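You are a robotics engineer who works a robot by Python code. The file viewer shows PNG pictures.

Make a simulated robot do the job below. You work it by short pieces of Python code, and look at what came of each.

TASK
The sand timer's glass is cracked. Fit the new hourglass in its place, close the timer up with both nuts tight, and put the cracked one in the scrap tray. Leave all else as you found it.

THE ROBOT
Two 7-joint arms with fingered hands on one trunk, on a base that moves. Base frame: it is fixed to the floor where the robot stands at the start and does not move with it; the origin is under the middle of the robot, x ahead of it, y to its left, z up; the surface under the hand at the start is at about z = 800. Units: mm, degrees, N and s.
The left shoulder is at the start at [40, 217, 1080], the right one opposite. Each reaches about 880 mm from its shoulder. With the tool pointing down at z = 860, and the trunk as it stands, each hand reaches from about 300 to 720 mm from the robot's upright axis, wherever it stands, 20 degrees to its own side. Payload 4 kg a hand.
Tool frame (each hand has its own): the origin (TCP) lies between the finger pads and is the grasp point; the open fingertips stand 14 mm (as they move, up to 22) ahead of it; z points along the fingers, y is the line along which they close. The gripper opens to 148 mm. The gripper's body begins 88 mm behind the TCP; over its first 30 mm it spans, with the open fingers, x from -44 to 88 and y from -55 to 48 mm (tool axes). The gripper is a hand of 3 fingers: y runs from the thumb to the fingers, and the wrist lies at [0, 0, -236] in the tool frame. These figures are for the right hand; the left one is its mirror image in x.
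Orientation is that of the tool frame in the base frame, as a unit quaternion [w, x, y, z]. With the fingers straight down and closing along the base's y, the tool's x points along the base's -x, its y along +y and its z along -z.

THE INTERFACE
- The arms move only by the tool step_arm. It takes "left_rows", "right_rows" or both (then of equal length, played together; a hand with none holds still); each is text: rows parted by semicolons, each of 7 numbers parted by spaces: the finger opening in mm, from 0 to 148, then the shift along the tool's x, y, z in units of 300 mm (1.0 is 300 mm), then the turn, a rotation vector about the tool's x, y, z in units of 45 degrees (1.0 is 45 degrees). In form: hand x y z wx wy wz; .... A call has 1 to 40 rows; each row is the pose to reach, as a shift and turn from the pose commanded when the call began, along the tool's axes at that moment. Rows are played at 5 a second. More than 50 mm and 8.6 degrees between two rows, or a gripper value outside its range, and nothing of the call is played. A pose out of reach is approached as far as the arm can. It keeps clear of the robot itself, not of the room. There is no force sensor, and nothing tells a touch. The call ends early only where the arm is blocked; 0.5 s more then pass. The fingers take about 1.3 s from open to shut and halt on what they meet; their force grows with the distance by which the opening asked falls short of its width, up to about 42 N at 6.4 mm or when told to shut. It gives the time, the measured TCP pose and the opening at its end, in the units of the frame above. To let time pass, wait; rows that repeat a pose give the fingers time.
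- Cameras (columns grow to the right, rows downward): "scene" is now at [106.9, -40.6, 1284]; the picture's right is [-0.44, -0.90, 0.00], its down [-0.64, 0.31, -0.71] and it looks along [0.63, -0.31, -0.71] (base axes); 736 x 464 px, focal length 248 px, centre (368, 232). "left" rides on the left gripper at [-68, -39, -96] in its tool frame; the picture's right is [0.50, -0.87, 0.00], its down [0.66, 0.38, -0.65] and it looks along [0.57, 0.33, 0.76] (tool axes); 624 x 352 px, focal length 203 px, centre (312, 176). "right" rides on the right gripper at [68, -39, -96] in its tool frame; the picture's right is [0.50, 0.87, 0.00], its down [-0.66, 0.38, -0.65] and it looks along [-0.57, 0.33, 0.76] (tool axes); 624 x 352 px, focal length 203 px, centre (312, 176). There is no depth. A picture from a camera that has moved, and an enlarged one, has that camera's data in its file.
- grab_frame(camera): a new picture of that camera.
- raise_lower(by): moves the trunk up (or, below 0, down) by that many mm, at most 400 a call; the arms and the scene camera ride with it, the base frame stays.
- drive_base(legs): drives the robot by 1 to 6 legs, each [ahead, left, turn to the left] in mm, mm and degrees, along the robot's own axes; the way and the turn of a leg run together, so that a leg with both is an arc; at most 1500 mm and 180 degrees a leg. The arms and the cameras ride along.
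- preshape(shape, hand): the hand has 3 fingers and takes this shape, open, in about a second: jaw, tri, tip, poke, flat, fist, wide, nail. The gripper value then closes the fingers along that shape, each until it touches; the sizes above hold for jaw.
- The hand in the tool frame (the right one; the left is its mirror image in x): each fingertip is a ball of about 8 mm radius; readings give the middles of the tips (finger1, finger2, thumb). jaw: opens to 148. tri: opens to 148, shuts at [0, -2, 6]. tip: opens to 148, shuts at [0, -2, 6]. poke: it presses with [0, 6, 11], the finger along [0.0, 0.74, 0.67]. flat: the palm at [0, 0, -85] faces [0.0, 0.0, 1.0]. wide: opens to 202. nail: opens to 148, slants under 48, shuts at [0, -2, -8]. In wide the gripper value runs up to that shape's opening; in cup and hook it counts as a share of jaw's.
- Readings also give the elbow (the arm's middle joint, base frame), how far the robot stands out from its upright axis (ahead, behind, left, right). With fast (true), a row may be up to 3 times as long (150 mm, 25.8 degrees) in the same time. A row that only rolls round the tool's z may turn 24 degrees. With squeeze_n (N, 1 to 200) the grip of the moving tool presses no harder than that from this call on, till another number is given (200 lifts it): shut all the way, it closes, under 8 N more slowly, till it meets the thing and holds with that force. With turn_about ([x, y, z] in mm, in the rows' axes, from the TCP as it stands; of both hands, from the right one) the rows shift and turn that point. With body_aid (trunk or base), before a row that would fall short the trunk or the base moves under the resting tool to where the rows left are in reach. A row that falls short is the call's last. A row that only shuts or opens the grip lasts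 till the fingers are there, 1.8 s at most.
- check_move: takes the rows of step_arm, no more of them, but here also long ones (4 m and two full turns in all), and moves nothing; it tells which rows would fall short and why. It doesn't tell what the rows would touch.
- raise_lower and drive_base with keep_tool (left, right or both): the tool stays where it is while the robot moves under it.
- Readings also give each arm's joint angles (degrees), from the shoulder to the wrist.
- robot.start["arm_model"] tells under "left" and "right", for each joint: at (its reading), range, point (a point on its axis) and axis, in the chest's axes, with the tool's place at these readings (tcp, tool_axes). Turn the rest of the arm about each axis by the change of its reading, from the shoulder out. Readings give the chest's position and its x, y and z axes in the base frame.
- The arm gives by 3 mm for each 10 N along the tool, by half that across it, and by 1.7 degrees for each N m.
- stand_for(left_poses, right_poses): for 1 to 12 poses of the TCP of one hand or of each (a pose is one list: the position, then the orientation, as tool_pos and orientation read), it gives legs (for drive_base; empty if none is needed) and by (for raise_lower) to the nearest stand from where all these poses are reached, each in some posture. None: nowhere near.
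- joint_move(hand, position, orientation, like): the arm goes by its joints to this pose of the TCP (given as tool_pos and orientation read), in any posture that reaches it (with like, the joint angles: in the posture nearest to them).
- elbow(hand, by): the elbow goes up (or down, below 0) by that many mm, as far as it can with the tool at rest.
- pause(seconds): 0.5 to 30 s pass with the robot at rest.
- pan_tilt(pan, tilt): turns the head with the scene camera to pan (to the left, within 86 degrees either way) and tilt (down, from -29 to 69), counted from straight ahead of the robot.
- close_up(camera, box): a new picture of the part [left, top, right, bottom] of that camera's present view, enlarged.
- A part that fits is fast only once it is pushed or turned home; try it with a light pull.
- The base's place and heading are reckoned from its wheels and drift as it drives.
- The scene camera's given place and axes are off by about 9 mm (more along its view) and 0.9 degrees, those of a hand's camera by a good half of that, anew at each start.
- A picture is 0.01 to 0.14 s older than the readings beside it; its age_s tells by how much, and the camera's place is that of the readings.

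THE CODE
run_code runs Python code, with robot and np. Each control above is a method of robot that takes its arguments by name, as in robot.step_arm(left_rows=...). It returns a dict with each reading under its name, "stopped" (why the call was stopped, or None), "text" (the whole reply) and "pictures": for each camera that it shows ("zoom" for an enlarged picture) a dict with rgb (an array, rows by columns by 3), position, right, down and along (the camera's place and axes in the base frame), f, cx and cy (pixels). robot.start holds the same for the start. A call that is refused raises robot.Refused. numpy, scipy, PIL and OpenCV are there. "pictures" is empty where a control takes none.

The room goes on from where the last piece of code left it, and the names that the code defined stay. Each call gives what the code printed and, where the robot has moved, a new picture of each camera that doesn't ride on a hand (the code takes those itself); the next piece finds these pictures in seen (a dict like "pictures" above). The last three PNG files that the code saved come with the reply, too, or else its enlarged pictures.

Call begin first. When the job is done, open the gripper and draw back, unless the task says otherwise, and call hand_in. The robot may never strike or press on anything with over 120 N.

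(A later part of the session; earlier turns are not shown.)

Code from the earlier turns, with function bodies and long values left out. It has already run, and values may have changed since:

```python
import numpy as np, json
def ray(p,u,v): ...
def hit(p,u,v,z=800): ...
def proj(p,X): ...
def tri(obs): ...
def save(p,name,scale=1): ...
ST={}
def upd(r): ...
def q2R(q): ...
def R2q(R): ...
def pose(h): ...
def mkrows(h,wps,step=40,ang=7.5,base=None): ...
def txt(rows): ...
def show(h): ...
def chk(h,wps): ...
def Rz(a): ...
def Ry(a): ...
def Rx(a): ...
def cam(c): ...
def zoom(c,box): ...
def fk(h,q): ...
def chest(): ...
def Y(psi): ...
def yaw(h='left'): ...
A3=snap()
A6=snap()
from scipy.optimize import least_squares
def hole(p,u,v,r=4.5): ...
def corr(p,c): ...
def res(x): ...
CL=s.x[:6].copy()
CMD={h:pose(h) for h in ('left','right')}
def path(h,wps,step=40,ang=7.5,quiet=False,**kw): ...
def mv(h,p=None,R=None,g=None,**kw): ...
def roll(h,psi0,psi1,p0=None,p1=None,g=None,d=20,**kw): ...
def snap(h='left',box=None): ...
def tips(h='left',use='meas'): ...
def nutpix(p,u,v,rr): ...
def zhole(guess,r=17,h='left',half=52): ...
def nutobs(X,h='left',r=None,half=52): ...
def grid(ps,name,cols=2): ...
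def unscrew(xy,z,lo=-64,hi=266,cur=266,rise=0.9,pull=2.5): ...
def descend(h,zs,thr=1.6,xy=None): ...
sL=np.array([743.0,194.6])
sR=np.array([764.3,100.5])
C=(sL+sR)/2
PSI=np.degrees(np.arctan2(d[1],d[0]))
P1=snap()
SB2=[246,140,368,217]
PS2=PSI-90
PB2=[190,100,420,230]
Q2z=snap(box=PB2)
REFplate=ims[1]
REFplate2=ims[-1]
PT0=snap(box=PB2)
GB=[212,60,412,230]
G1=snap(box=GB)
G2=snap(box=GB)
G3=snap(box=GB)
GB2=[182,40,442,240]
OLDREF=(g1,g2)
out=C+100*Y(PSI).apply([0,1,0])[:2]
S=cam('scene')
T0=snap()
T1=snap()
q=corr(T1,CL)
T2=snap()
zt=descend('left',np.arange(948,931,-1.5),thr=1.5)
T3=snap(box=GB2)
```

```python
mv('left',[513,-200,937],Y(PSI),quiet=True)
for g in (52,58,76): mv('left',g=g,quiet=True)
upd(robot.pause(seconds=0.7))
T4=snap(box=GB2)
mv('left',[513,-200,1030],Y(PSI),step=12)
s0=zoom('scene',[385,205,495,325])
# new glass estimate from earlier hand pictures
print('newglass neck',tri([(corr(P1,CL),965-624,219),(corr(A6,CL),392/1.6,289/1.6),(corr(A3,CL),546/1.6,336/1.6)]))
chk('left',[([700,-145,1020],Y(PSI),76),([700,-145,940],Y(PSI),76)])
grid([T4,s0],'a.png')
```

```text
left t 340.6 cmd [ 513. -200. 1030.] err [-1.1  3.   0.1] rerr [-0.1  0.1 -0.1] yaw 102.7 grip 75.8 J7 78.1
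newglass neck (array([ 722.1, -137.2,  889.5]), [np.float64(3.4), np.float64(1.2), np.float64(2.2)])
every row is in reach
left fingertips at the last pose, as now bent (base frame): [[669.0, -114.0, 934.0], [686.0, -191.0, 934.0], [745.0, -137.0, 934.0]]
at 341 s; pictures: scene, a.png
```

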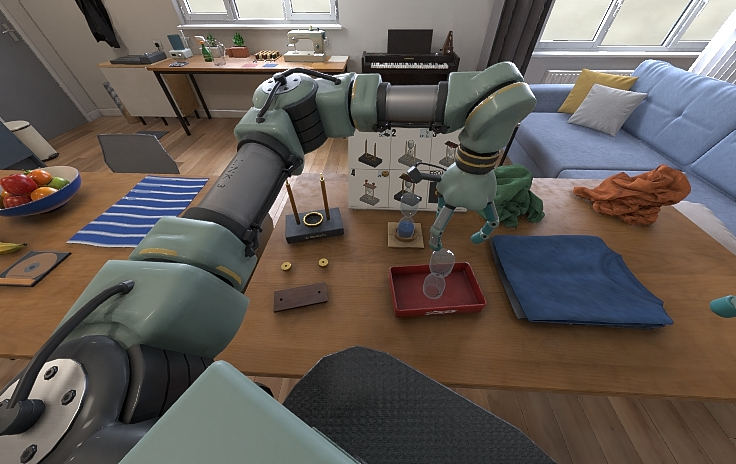

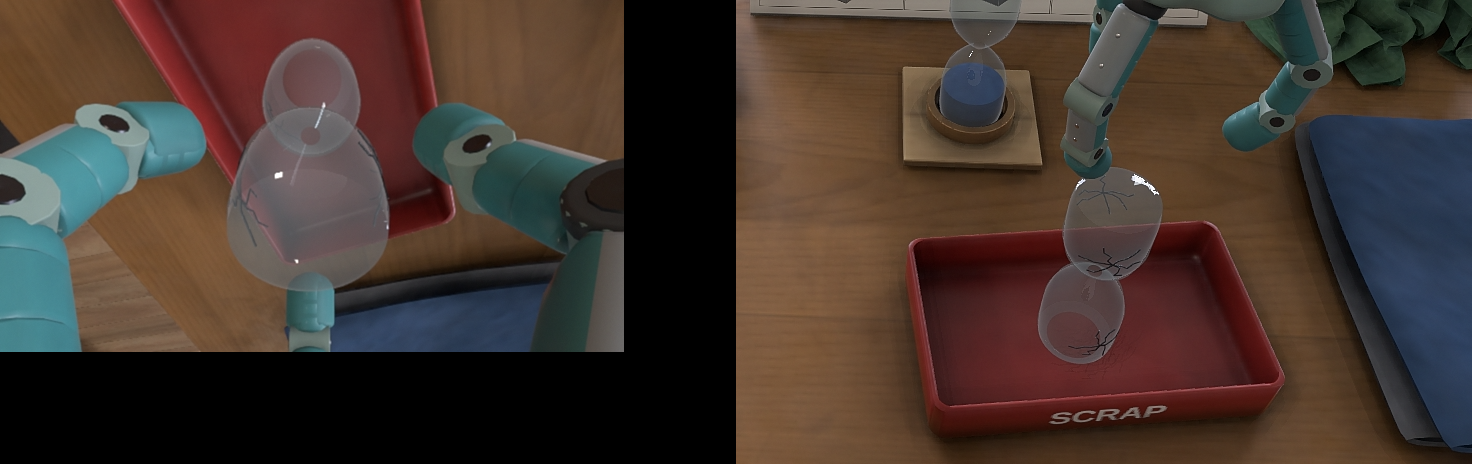

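```python
mv('left',[716,-139,1030],Y(PSI),step=25)
mv('left',[716,-139,1000],Y(PSI),step=10)
GB3=[212,20,412,200]
N1=snap(box=GB3)
roll('left',PSI,PSI+90,d=15); N2=snap(box=GB3)
roll('left',PSI+90,PSI+150,d=15); N3=snap(box=GB3)
grid([N1,N2,N3],'a.png'); save(zoom('scene',[365,150,465,260]),'b.png',1.4)
```

```text
left t 342.9 cmd [ 716. -139. 1030.] err [-2.2  1.   0.3] rerr [-0.1 -0.1 -0.3] yaw 102.5 grip 75.8 J7 34.7
left t 343.9 cmd [ 716. -139. 1000.] err [-1.   0.9  0.2] rerr [-0.1 -0.2 -0.2] yaw 102.6 grip 75.8 J7 37.2
left t 345.8 cmd [ 716. -139. 1000.] err [-2.1  1.8 -0.1] rerr [ 0.2  0.  -0.1] yaw -167.4 grip 75.8 J7 124.7
left t 348.1 cmd [ 716. -139. 1000.] err [-2.4  1.9 -0.5] rerr [ 0.   0.  -0.2] yaw -107.4 grip 75.8 J7 174.3
at 348 s; pictures: scene, a.png, b.png
```

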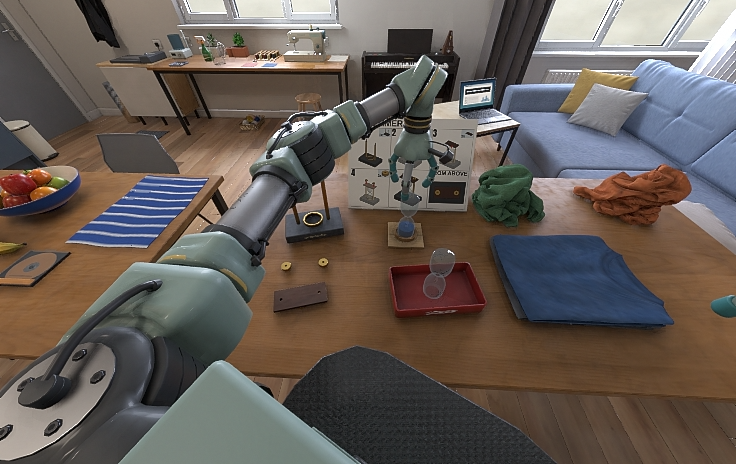

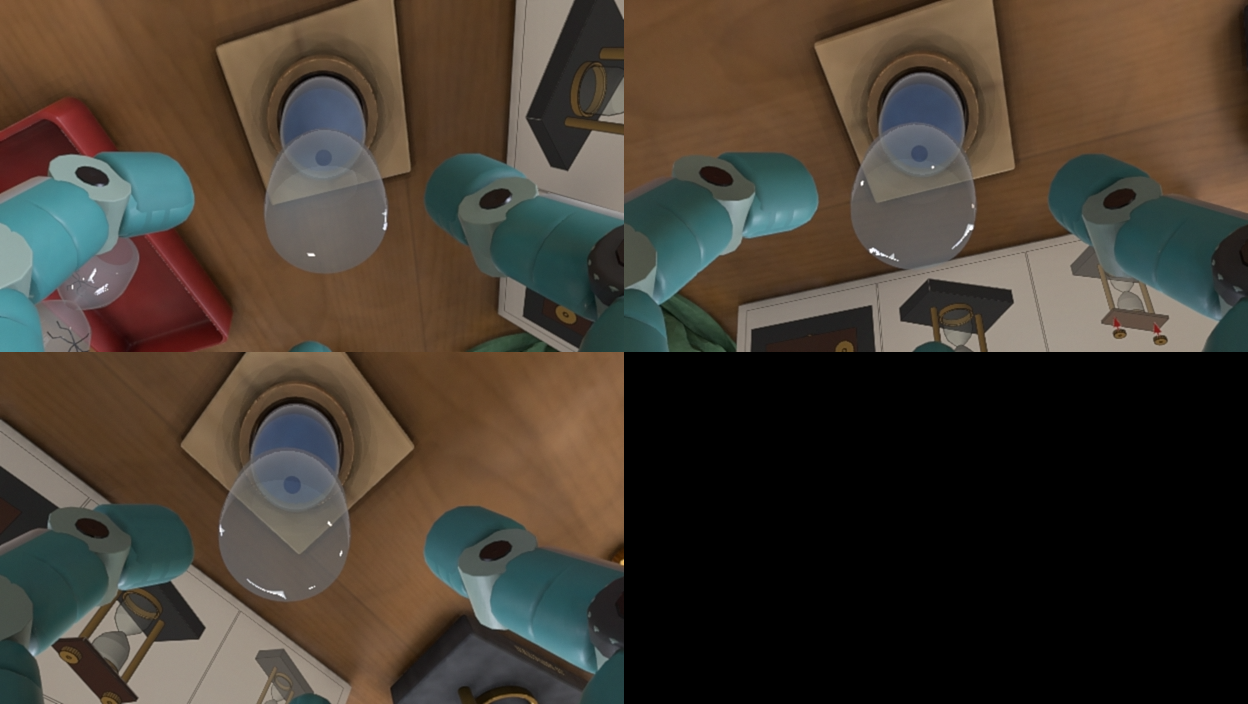

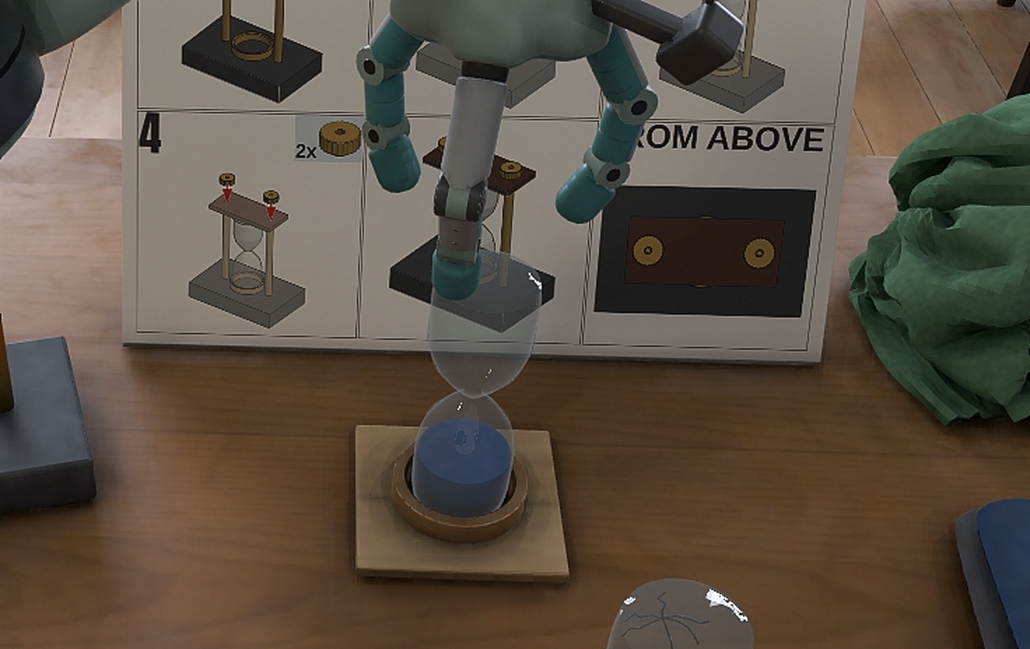

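```python
Xn,e=tri([(corr(N1,CL),323.5,158.5),(corr(N2,CL),295.5,153.5),(corr(N3,CL),292,133)]); print(Xn,e)
print('old neck',tri([(corr(G1,CL),316,53),(corr(G2,CL),309,50),(corr(G3,CL),311,50)]))
print('pad corner',tri([(corr(N1,CL),216,48),(corr(N3,CL),182,92)]), tri([(corr(N1,CL),216,48),(corr(N2,CL),370,-5)]))
print('pad corner',tri([(corr(N1,CL),274,204),(corr(N2,CL),191,45),]))
NG=Xn[:2]+np.array([1.2,-0.8])
roll('left',PSI+150,PSI,d=15)
mv('left',[*NG,985],Y(PSI),step=6)
n0=snap(box=GB2)
mv('left',[*NG,965],Y(PSI),step=6)
n1=snap(box=GB2)
grid([n0,n1],'a.png'); save(zoom('scene',[365,150,465,260]),'b.png',1.4)
```

```text
[ 719.  -148.5  884.2] [np.float64(0.8), np.float64(1.0), np.float64(0.7)]
old neck (array([752.7, 148. , 908.4]), [np.float64(0.7), np.float64(1.3), np.float64(0.7)])
pad corner (array([ 706.7, -137.4,  961.7]), [np.float64(57.8), np.float64(57.8)]) (array([670.8, -90.8, 822.4]), [np.float64(0.4), np.float64(0.4)])
pad corner (array([ 663.9, -200.3,  808.9]), [np.float64(1.0), np.float64(1.0)])
left t 350.8 cmd [ 716. -139. 1000.] err [-2.2  1.2  0.6] rerr [-0.2 -0.  -0.3] yaw 102.5 grip 75.8 J7 35.1
left t 352.4 cmd [ 720.2 -149.3  985. ] err [-1.3  0.2  0.8] rerr [-0.1  0.1 -0.2] yaw 102.6 grip 75.8 J7 34.7
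left t 353.6 cmd [ 720.2 -149.3  965. ] err [-1.   1.3 -0.6] rerr [ 0.1 -0.1 -0.1] yaw 102.7 grip 75.8 J7 36.1
at 354 s; pictures: scene, a.png, b.png
```

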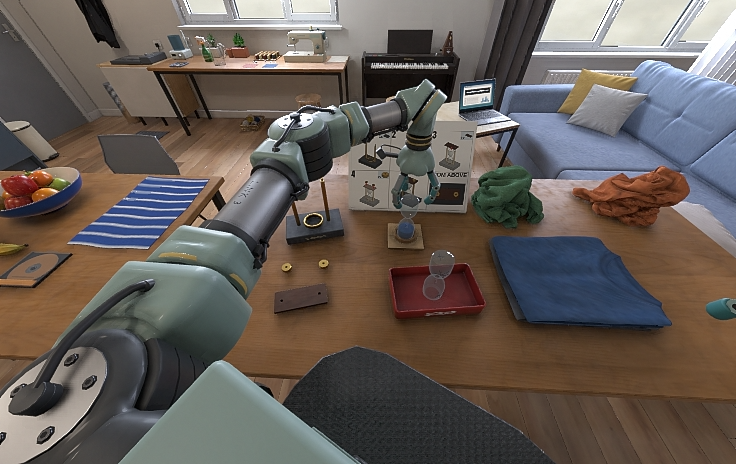

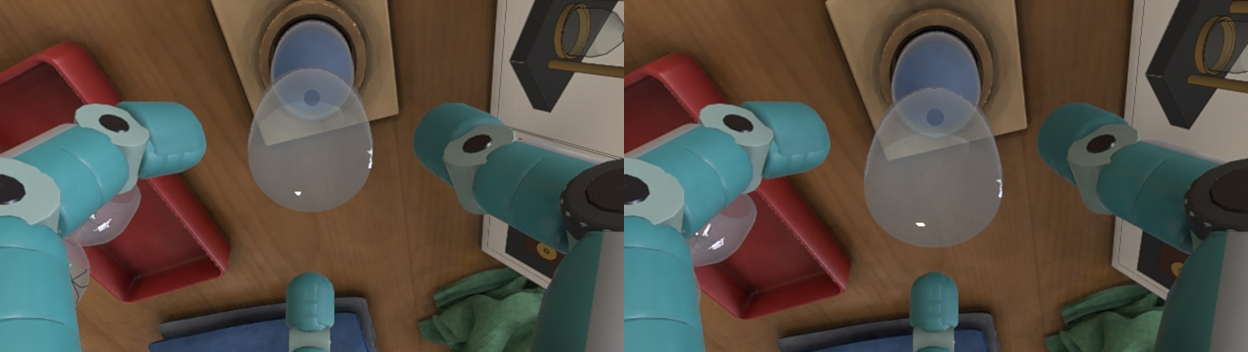

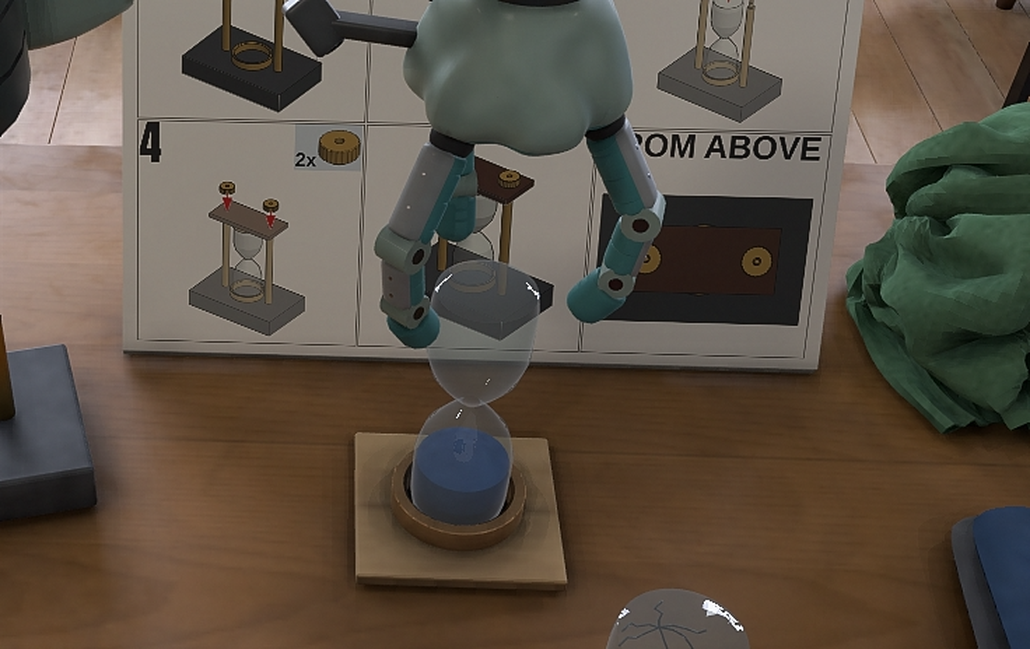

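```python
mv('left',[*NG,944],Y(PSI),step=5)
n0=snap(box=GB2)
mv('left',g=60,quiet=True)
mv('left',g=0,squeeze_n=7); upd(robot.pause(seconds=1.0)); print(ST['left_fingertips'],ST['left_grip_width'],pose('left')[0]-CMD['left'][0])
mv('left',g=0,squeeze_n=9,quiet=True)
n1=snap(box=GB2)
mv('left',[*NG,950],Y(PSI),step=3)
mv('left',[*NG,970],Y(PSI),step=5); print(ST['left_fingertips'])
n2=snap(box=GB2)
grid([n0,n1,n2,OLDREF[1]],'a.png'); save(zoom('scene',[365,150,465,260]),'b.png',1.4)
```

```text
left t 355.1 cmd [ 720.2 -149.3  944. ] err [-1.4  0.8  1.5] rerr [ 0.2  0.  -0.2] yaw 102.6 grip 75.8 J7 37.4
left t 357.3 cmd [ 720.2 -149.3  944. ] err [-1.3  0.6  1.3] rerr [ 0.2  0.  -0.2] yaw 102.6 grip 45.9 J7 37.4
[[-27.0, 15.5, 5.5], [26.5, 15.4, 5.7], [-0.1, -30.7, 6.5]] 46.2 [-1.3  0.6  1. ]
left t 359.6 cmd [ 720.2 -149.3  950. ] err [-1.8  1.7 -1. ] rerr [ 0.2 -0.1 -0.2] yaw 102.6 grip 46.0 J7 37.1
left t 360.8 cmd [ 720.2 -149.3  970. ] err [-1.3 -0.7 -0.7] rerr [ 0.2 -0.1 -0.2] yaw 102.6 grip 46.0 J7 35.8
[[-27.1, 14.4, 5.7], [26.5, 15.4, 5.7], [-0.1, -30.7, 6.5]]
at 361 s; pictures: scene, a.png, b.png
```

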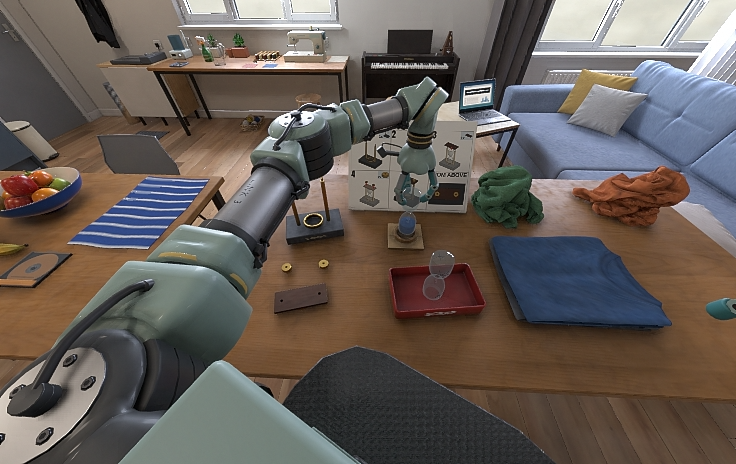

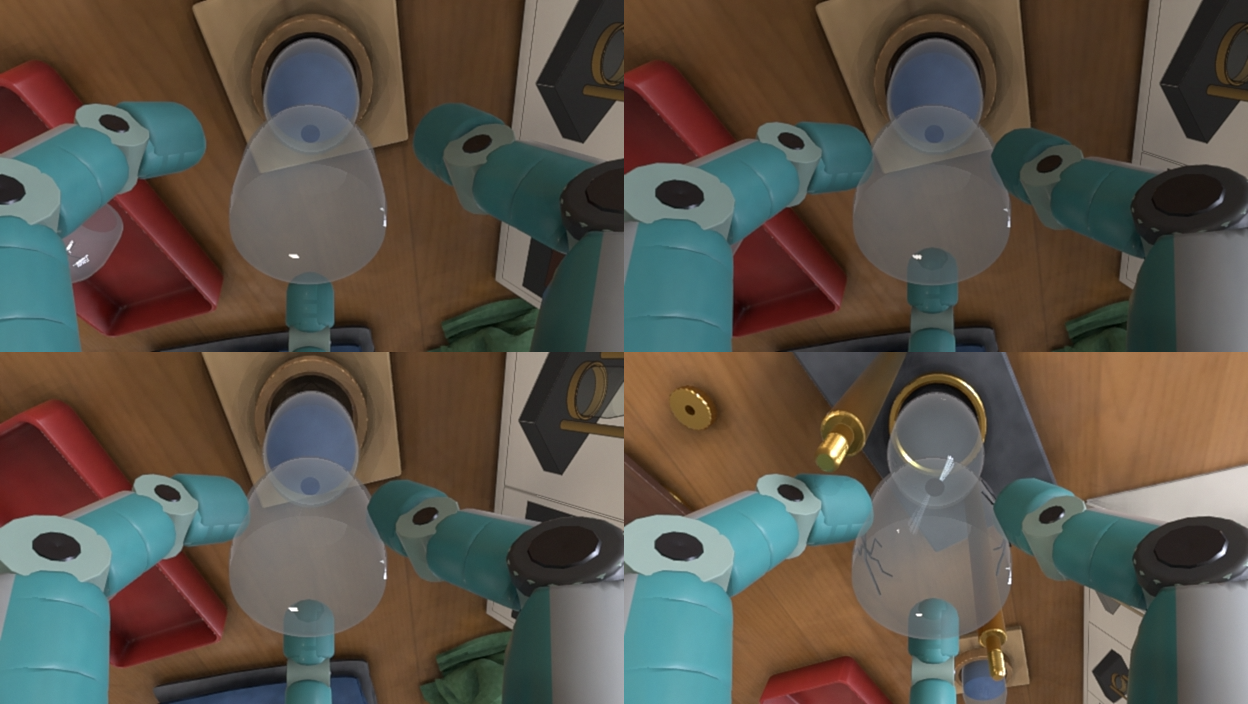

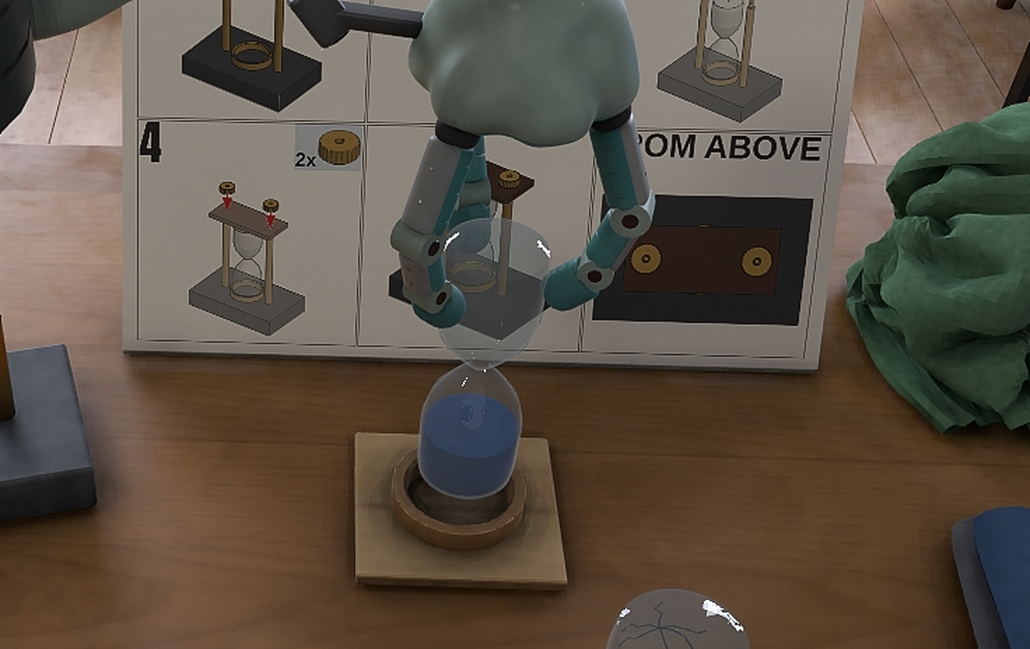

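```python
mv('left',[*NG,1030],Y(PSI),step=12)
mv('left',[650,20,1030],Y(PSI),step=18,quiet=True)
mv('left',[*out,1030],Y(PSI),step=15)
mv('left',[*C,1030],Y(PSI),step=10)
RB=[262,35,362,125]
m0=snap(box=GB2)
mv('left',[*C,990],Y(PSI),step=6)
m1=snap(box=GB2); m2=snap(box=RB)
grid([m0,m1,m2,OLDREF[1]],'a.png'); save(zoom('scene',[283,190,345,240]),'b.png',1.4)
```

```text
left t 362.2 cmd [ 720.2 -149.3 1030. ] err [-0.5  0.7 -0.3] rerr [ 0.   0.  -0.2] yaw 102.6 grip 45.9 J7 30.6
left t 367.6 cmd [ 656.1  125.5 1030. ] err [-0.3  0.5 -0.7] rerr [ 0.   0.  -0.2] yaw 102.6 grip 45.8 J7 30.9
left t 370.2 cmd [ 753.6  147.6 1030. ] err [-0.1  0.  -1.7] rerr [-0.1  0.1 -0.1] yaw 102.7 grip 45.8 J7 11.3
left t 371.9 cmd [753.6 147.6 990. ] err [ 0.9 -0.5  0.8] rerr [-0.2 -0.  -0.1] yaw 102.7 grip 45.4 J7 15.3
at 372 s; pictures: scene, a.png, b.png
```

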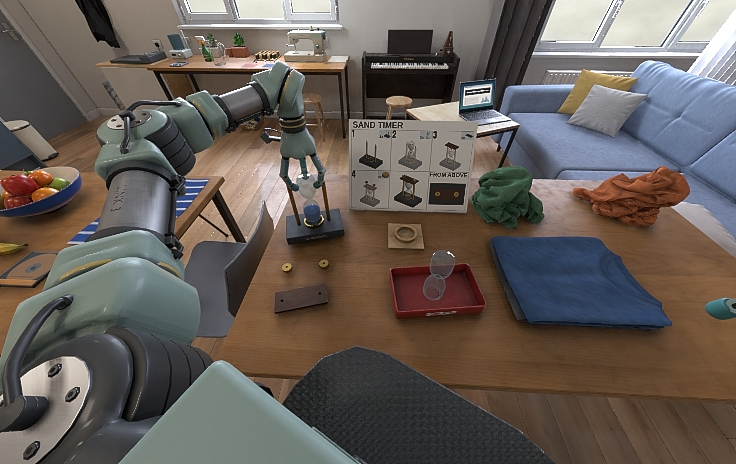

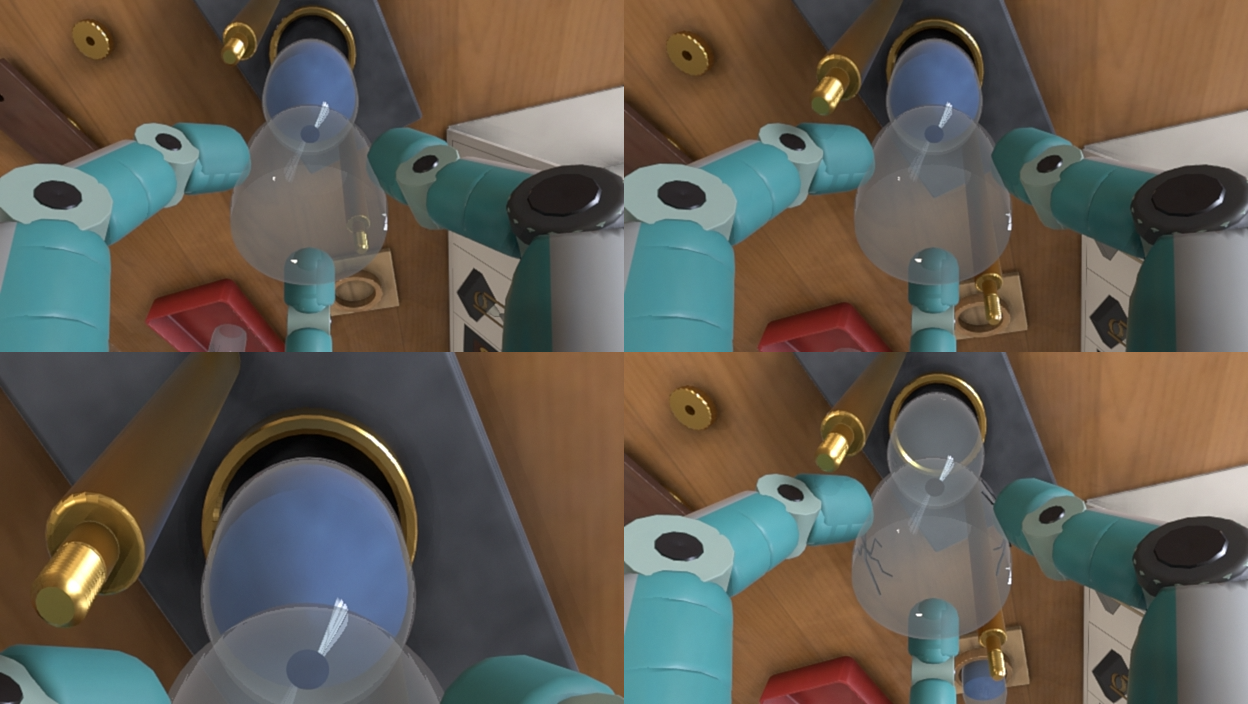

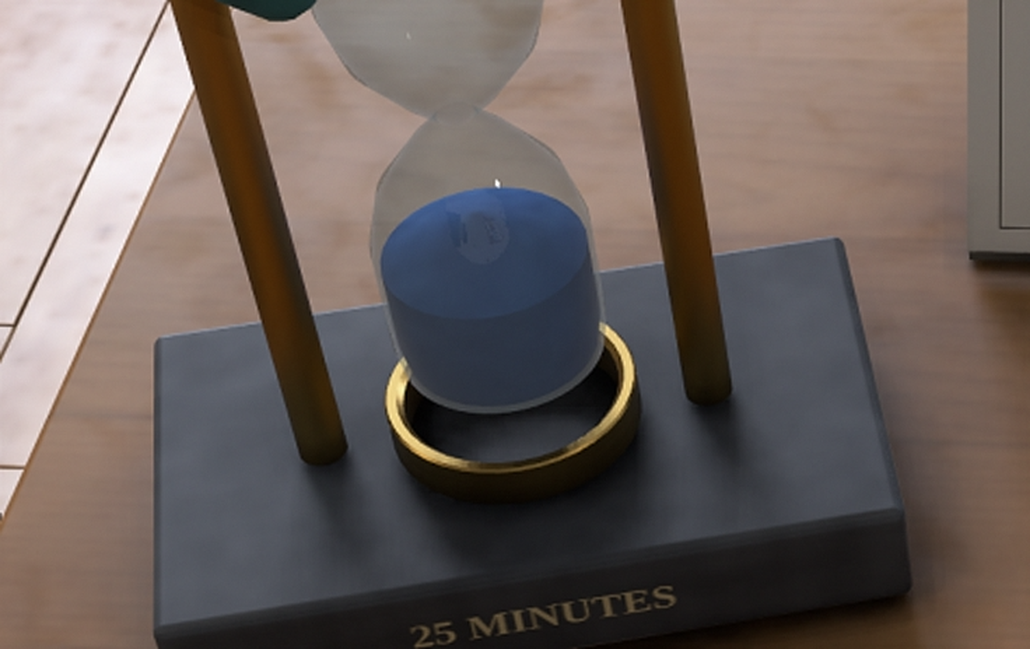

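```python
mv('left',[752.6,147.7,983],Y(PSI),step=3)
m0=snap(box=RB); s0=zoom('scene',[283,190,345,240])
zt=descend('left',[981,979,977,975,973,971.5,970,968.5,967,965.5],thr=1.6); print(zt)
m1=snap(box=RB); m2=snap(box=GB2); s1=zoom('scene',[283,190,345,240])
grid([m0,m1,m2,OLDREF[0]],'a.png'); grid([s0,s1],'b.png')
```

```text
left t 372.9 cmd [752.6 147.7 983. ] err [-0.1  0.5 -0.6] rerr [-0.2 -0.  -0.1] yaw 102.7 grip 45.5 J7 16.1
  z 981 meas 981.4 err [-1.1  0.3  0.4] grip 45.5
  z 979 meas 980.3 err [-0.4  0.1  1.3] grip 45.5
  z 977 meas 977.3 err [-0.3  0.3  0.3] grip 45.5
  z 975 meas 972.8 err [-0.6  1.2 -2.2] grip 45.5
  z 973 meas 973.5 err [1.1 1.  0.5] grip 45.5
  z 971.5 meas 971.1 err [ 0.7  1.7 -0.4] grip 45.5
  z 970 meas 970.3 err [-0.1  0.7  0.3] grip 45.7
  z 968.5 meas 969.9 err [0.6 0.2 1.4] grip 45.7
  z 967 meas 969.8 err [0.1 0.  2.8] grip 45.8
969.8
at 379 s; pictures: scene, a.png, b.png
```

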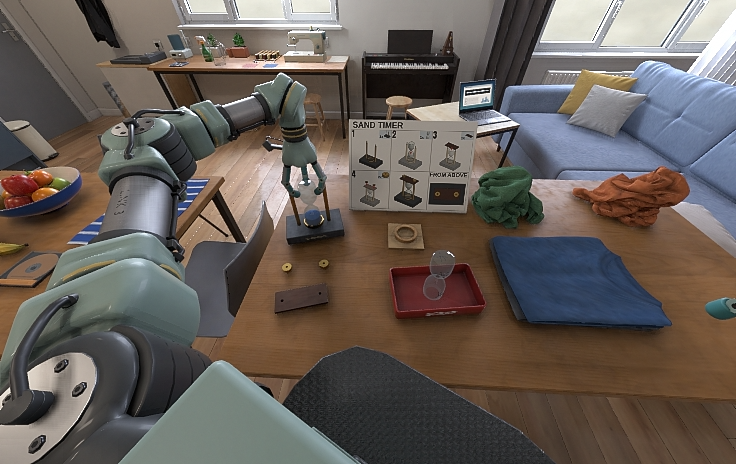

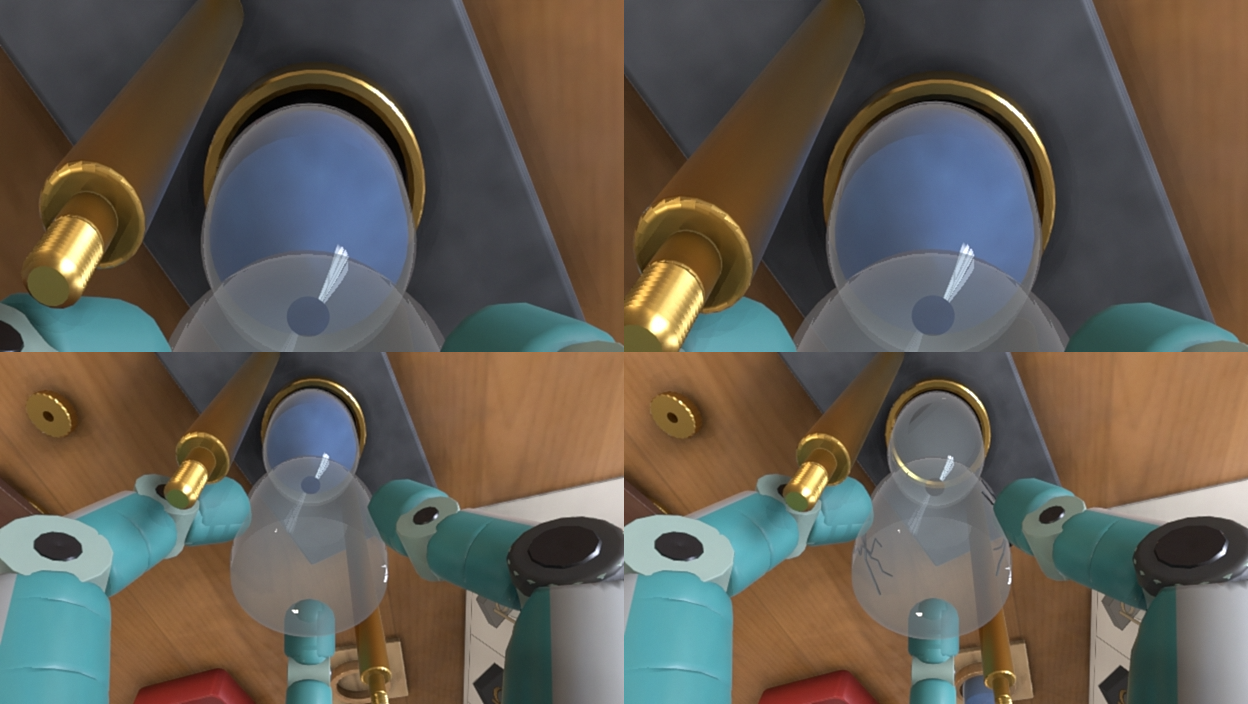

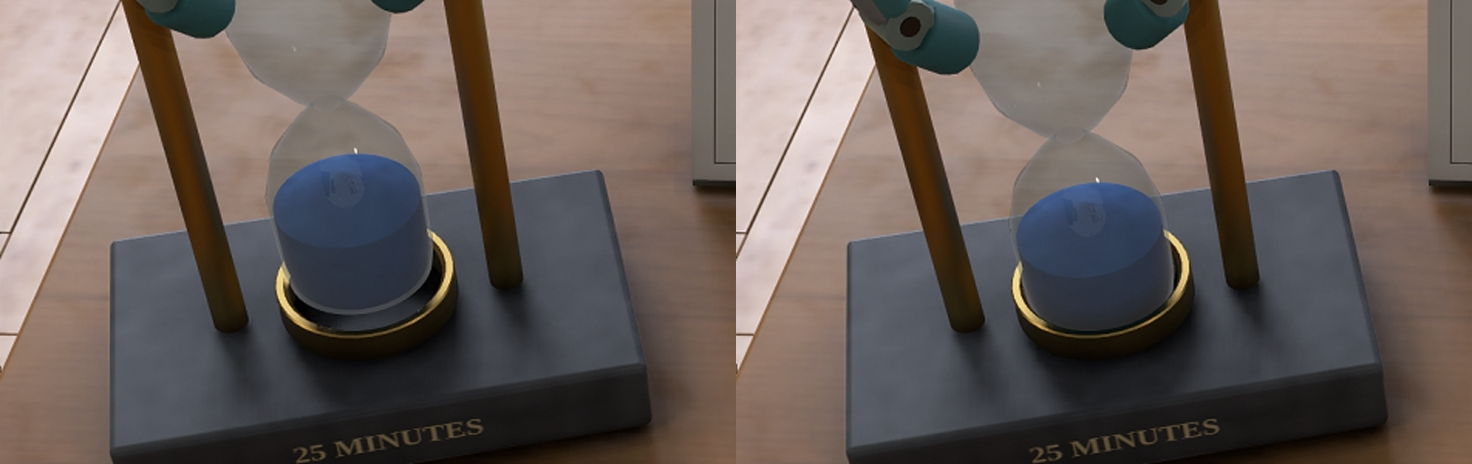

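```python
mv('left',[752.6,147.7,972],Y(PSI),quiet=True)
mv('left',[753.7,147.3,972],Y(PSI))
mv('left',[753.7,147.3,969],Y(PSI))
m0=snap(box=RB)
for g in (52,58,70): mv('left',g=g,quiet=True)
upd(robot.pause(seconds=0.7))
m1=snap(box=RB)
mv('left',[753.7,147.3,1050],Y(PSI),step=10)
G4=snap(box=GB)
roll('left',PSI,PS2,d=15); G5=snap(box=GB)
grid([m0,m1,G4,G5],'a.png'); save(zoom('scene',[260,150,360,250]),'b.png',1.6)
```

```text
left t 379.7 cmd [753.7 147.3 972. ] err [-1.3  0.9 -0.8] rerr [-0.2 -0.  -0. ] yaw 102.8 grip 45.5 J7 17.0
left t 380.2 cmd [753.7 147.3 969. ] err [-0.8  0.5  2.1] rerr [-0.2 -0.  -0.1] yaw 102.7 grip 45.5 J7 17.1
left t 386.3 cmd [ 753.7  147.3 1050. ] err [-2.1  0.7  1.5] rerr [ 0.   0.  -0.1] yaw 102.7 grip 69.1 J7 9.3
left t 388.2 cmd [ 753.7  147.3 1050. ] err [-0.6  0.2 -1.2] rerr [-0.1 -0.  -0.4] yaw 12.4 grip 69.1 J7 -78.2
at 388 s; pictures: scene, a.png, b.png
```

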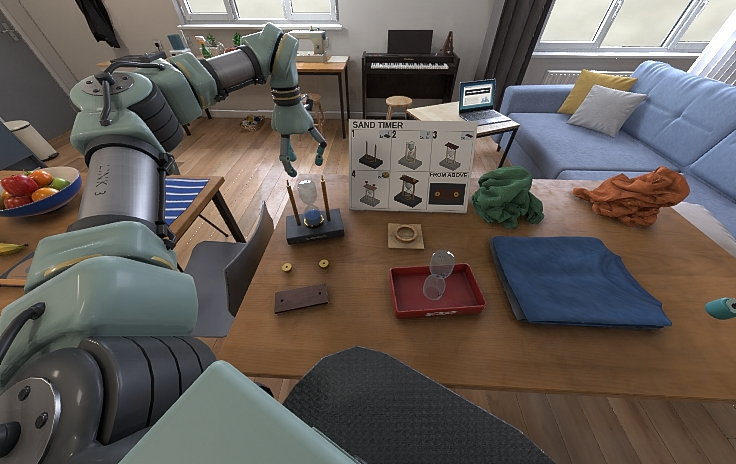

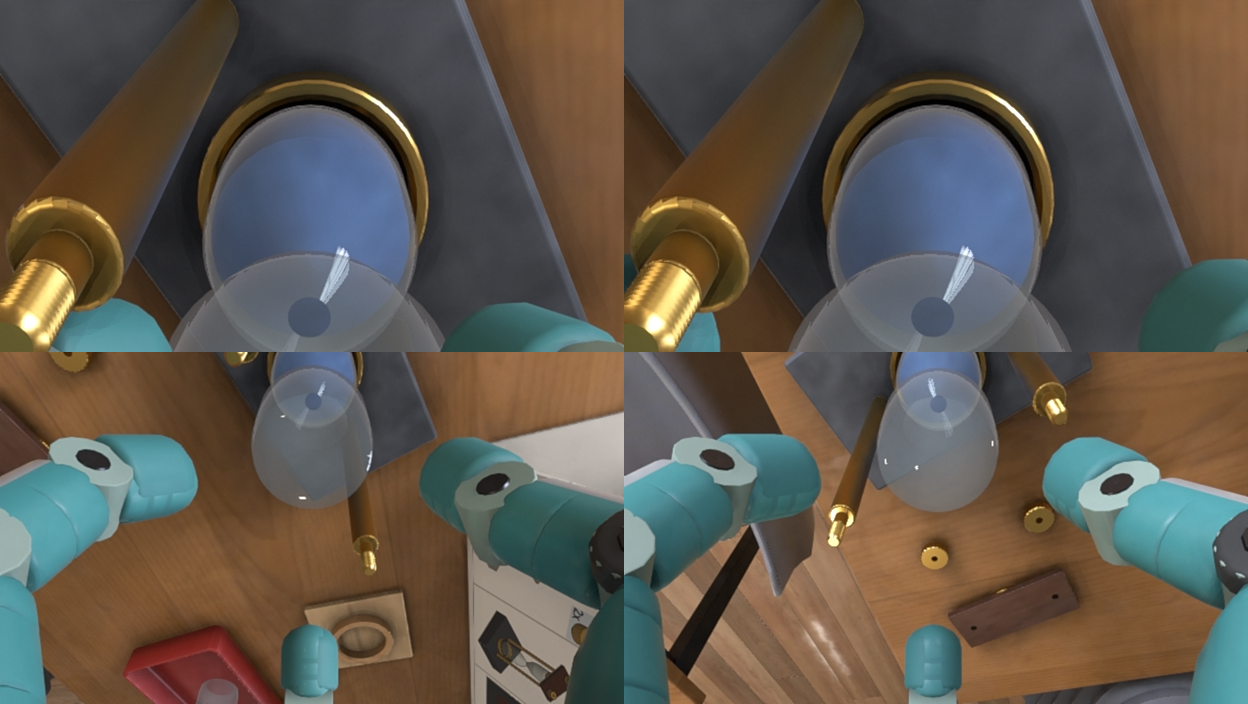

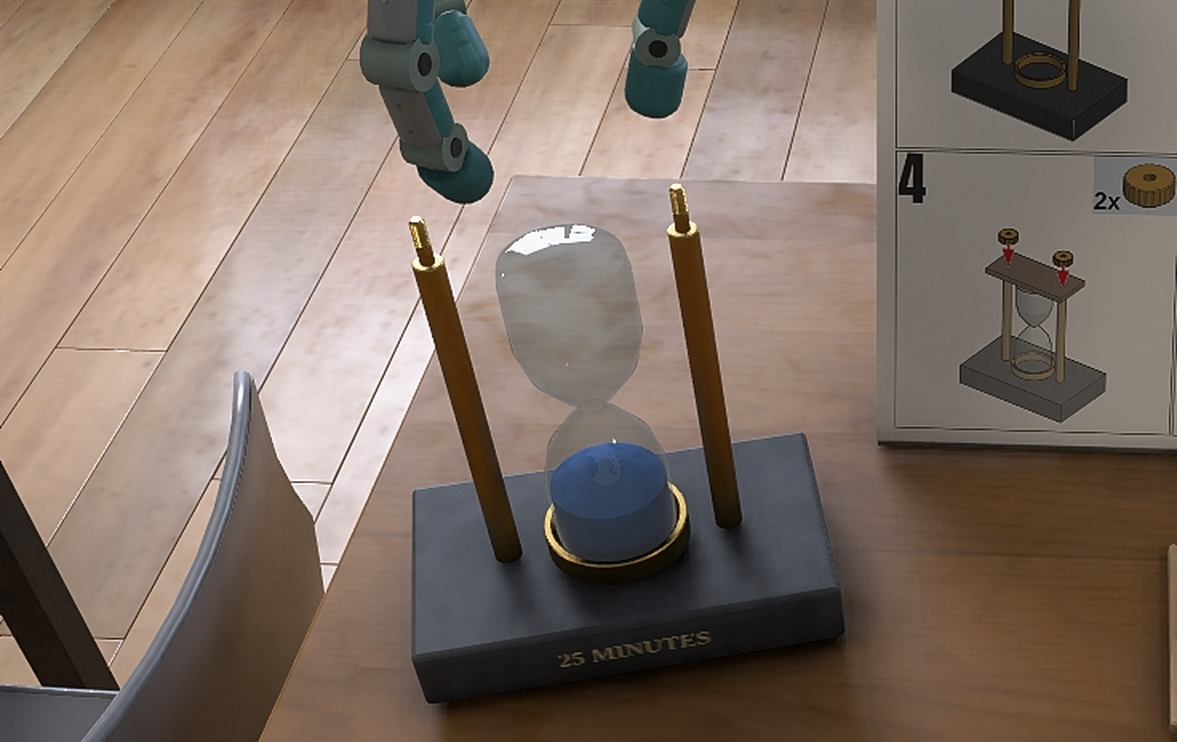

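```python
mv('left',[500,110,1040],Y(PS2),g=90,step=35,quiet=True)
mv('left',[500,110,850],Y(PS2),step=30,quiet=True)
mv('left',[500,110,816],Y(PS2),step=8)
a0=snap(box=PB2)
mv('left',g=74,quiet=True); upd(robot.pause(seconds=0.5))
a1=snap(box=PB2)
mv('left',g=0,squeeze_n=6); upd(robot.pause(seconds=1.0)); print(ST['left_fingertips'],ST['left_grip_width'],pose('left')[0]-CMD['left'][0])
a2=snap(box=PB2)
mv('left',[500,110,822],Y(PS2),step=3)
mv('left',[500,110,840],Y(PS2),step=6); print(ST['left_fingertips'])
a3=snap(box=PB2)
grid([PT0,a0,a1,a2,a3,REFplate2],'a.png')
```

```text
left t 393.8 cmd [500. 110. 816.] err [-2.2  1.1 -1.2] rerr [ 0.  -0.  -0.4] yaw 12.4 grip 89.7 J7 -9.8
left t 396.9 cmd [500. 110. 816.] err [-2.   1.1 -1.7] rerr [ 0.  -0.  -0.4] yaw 12.4 grip 62.9 J7 -9.8
[[-35.0, 19.7, 5.4], [34.6, 19.5, 5.0], [-0.5, -37.5, 5.8]] 62.5 [-2.1  1.  -1.7]
left t 398.9 cmd [500. 110. 822.] err [-1.  -0.5 -0.3] rerr [ 0.  -0.  -0.4] yaw 12.4 grip 62.4 J7 -10.3
left t 400.0 cmd [500. 110. 840.] err [-0.7  1.2  0.6] rerr [-0.1 -0.  -0.2] yaw 12.5 grip 61.7 J7 -11.9
[[-34.7, 19.9, 6.1], [34.1, 19.7, 5.4], [-0.1, -37.4, 4.8]]
at 400 s; pictures: scene, a.png
```

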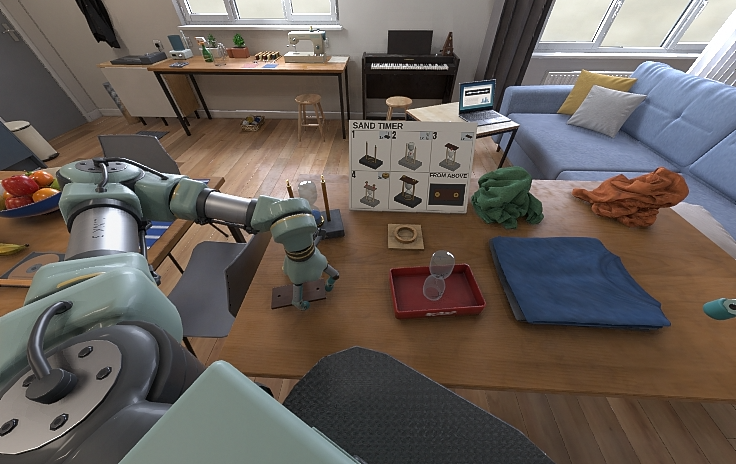

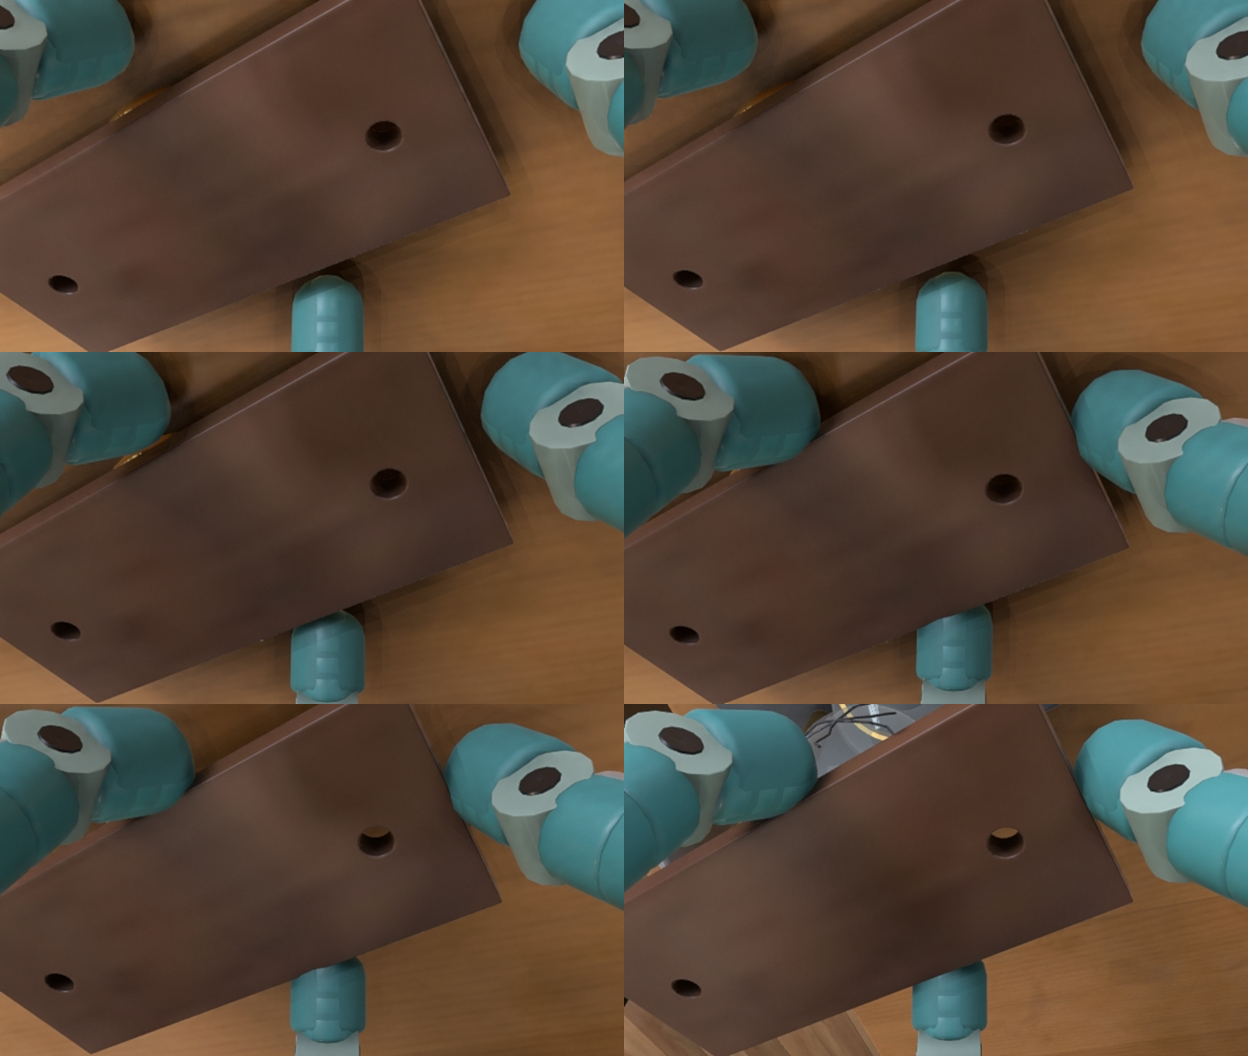

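```python
mv('left',[500,110,1045],Y(PS2),step=18)
PP=np.array([761.2,114.3])
mv('left',[*PP,1045],Y(PS2),step=18)
b0=snap(box=PB2); s0=zoom('scene',SB2)
mv('left',[*PP,1020],Y(PS2),step=5)
b1=snap(box=PB2); s1=zoom('scene',[268,160,338,204])
grid([b0,b1],'a.png'); save(s0,'b.png'); save(s1,'c.png',1.5)
```

```text
left t 403.0 cmd [ 500.  110. 1045.] err [-0.8  0.6  0.3] rerr [-0.1 -0.  -0.2] yaw 12.5 grip 60.5 J7 -30.2
left t 406.4 cmd [ 761.2  114.3 1045. ] err [-2.8 -0.6 -0.5] rerr [-0.   0.3 -0.2] yaw 12.5 grip 61.7 J7 -75.7
left t 407.7 cmd [ 761.2  114.3 1020. ] err [-1.9 -0.7  0.8] rerr [ 0.  -0.  -0.2] yaw 12.5 grip 61.7 J7 -73.1
at 408 s; pictures: scene, a.png, b.png, c.png
```

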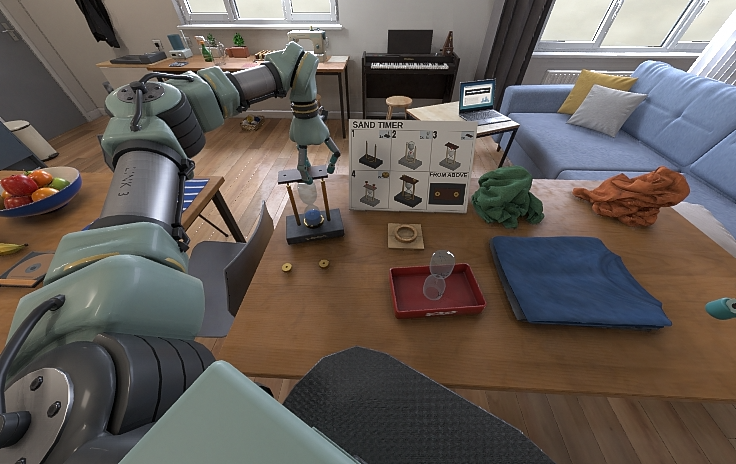

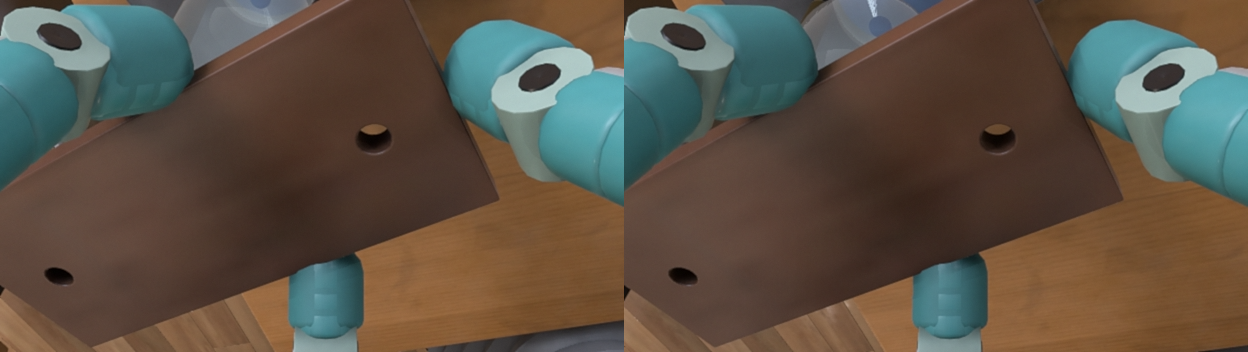

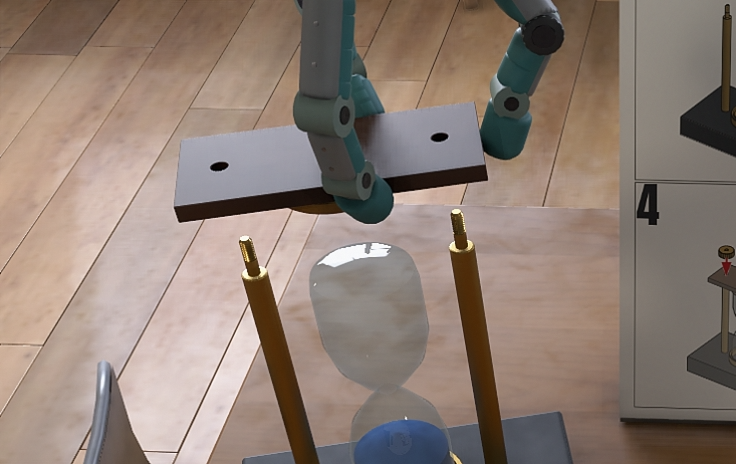

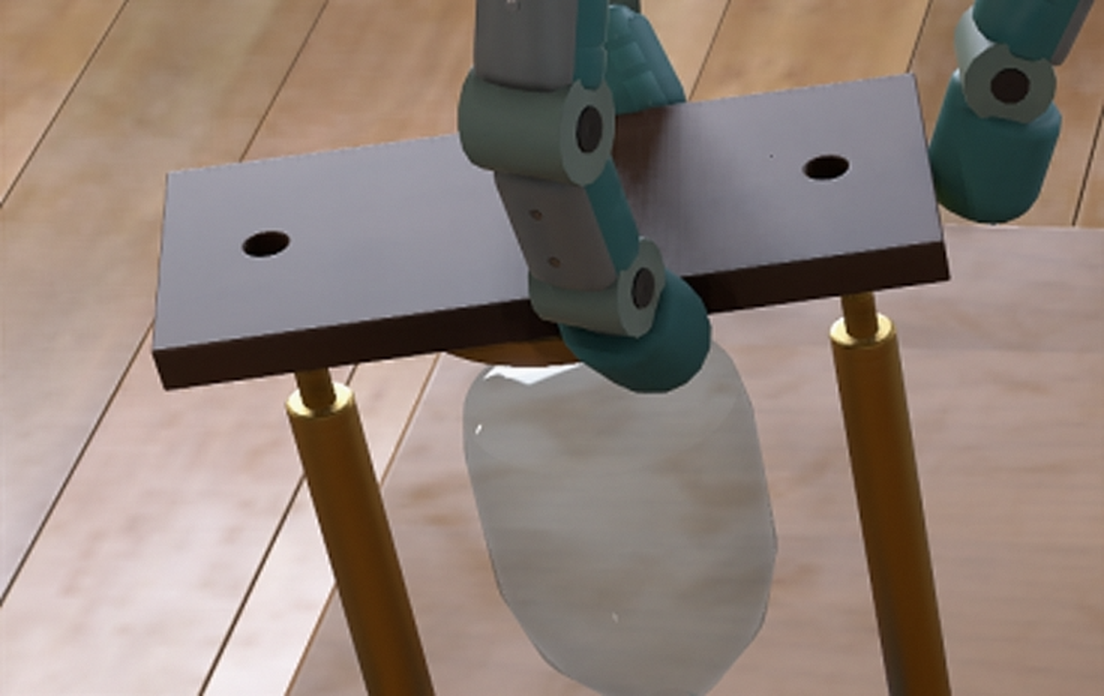

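```python
def reg(p,pts,pix):
    f=lambda w: np.concatenate([proj(corr(p,np.r_[0,0,0,w]),X)-np.array(uv) for X,uv in zip(pts,pix)]+[w[2:]*0.5])
    s=least_squares(f,np.zeros(3)); print('reg',np.round(s.x,2).tolist(),np.round(s.fun,1)); return corr(p,np.r_[0,0,0,s.x])
sq=reg(s1,[[*sL,985.5],[*sR,985.5]],[(320.5/1.5,401/1.5),(863/1.5,330/1.5)])
hq=corr(b1,CL)
print('L',tri([(sq,266/1.5,243.5/1.5),(hq,58.5,275.5)]),sL)
print('R',tri([(sq,826/1.5,166.5/1.5),(hq,373.5,139)]),sR)
print('FRcorner',tri([(sq,943/1.5,241/1.5),(hq,499,199)]))
print('FLcorner',tri([(sq,153/1.5,351/1.5),(hq,91,347)]))
# reference: hand camera alone when the plate was on the studs
hq2=corr(REFplate,CL); print(REFplate['tp'],hit(hq2,382,139,REFplate['tp'][2]-0.5),hit(hq2,64,282,REFplate['tp'][2]-2))
hq2=corr(Q2z,CL); print(Q2z['tp'],hit(hq2,398,124,993.5),hit(hq2,74,281,993.5))
```

```text
reg [0.71, 0.08, 0.82] [-2.9  0.5  3.  -0.5  0.4]
L (array([ 742.8,  195.7, 1017.7]), [np.float64(0.4), np.float64(0.4)]) [743.  194.6]
R (array([ 762.5,  102.5, 1019.4]), [np.float64(0.2), np.float64(0.2)]) [764.3 100.5]
FRcorner (array([ 737.7,   79. , 1019.8]), [np.float64(0.6), np.float64(0.6)])
FLcorner (array([ 710.6,  206.7, 1017.6]), [np.float64(0.5), np.float64(0.5)])
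[ 760.9  115.8 1004.6] [ 762.2  103.  1004.1] [ 739.9  199.1 1002.6]
[760.6 116.8 994.6] [765.3  99.6 993.5] [741.5 194.2 993.5]
at 408 s; pictures: none, as the robot has not moved
```

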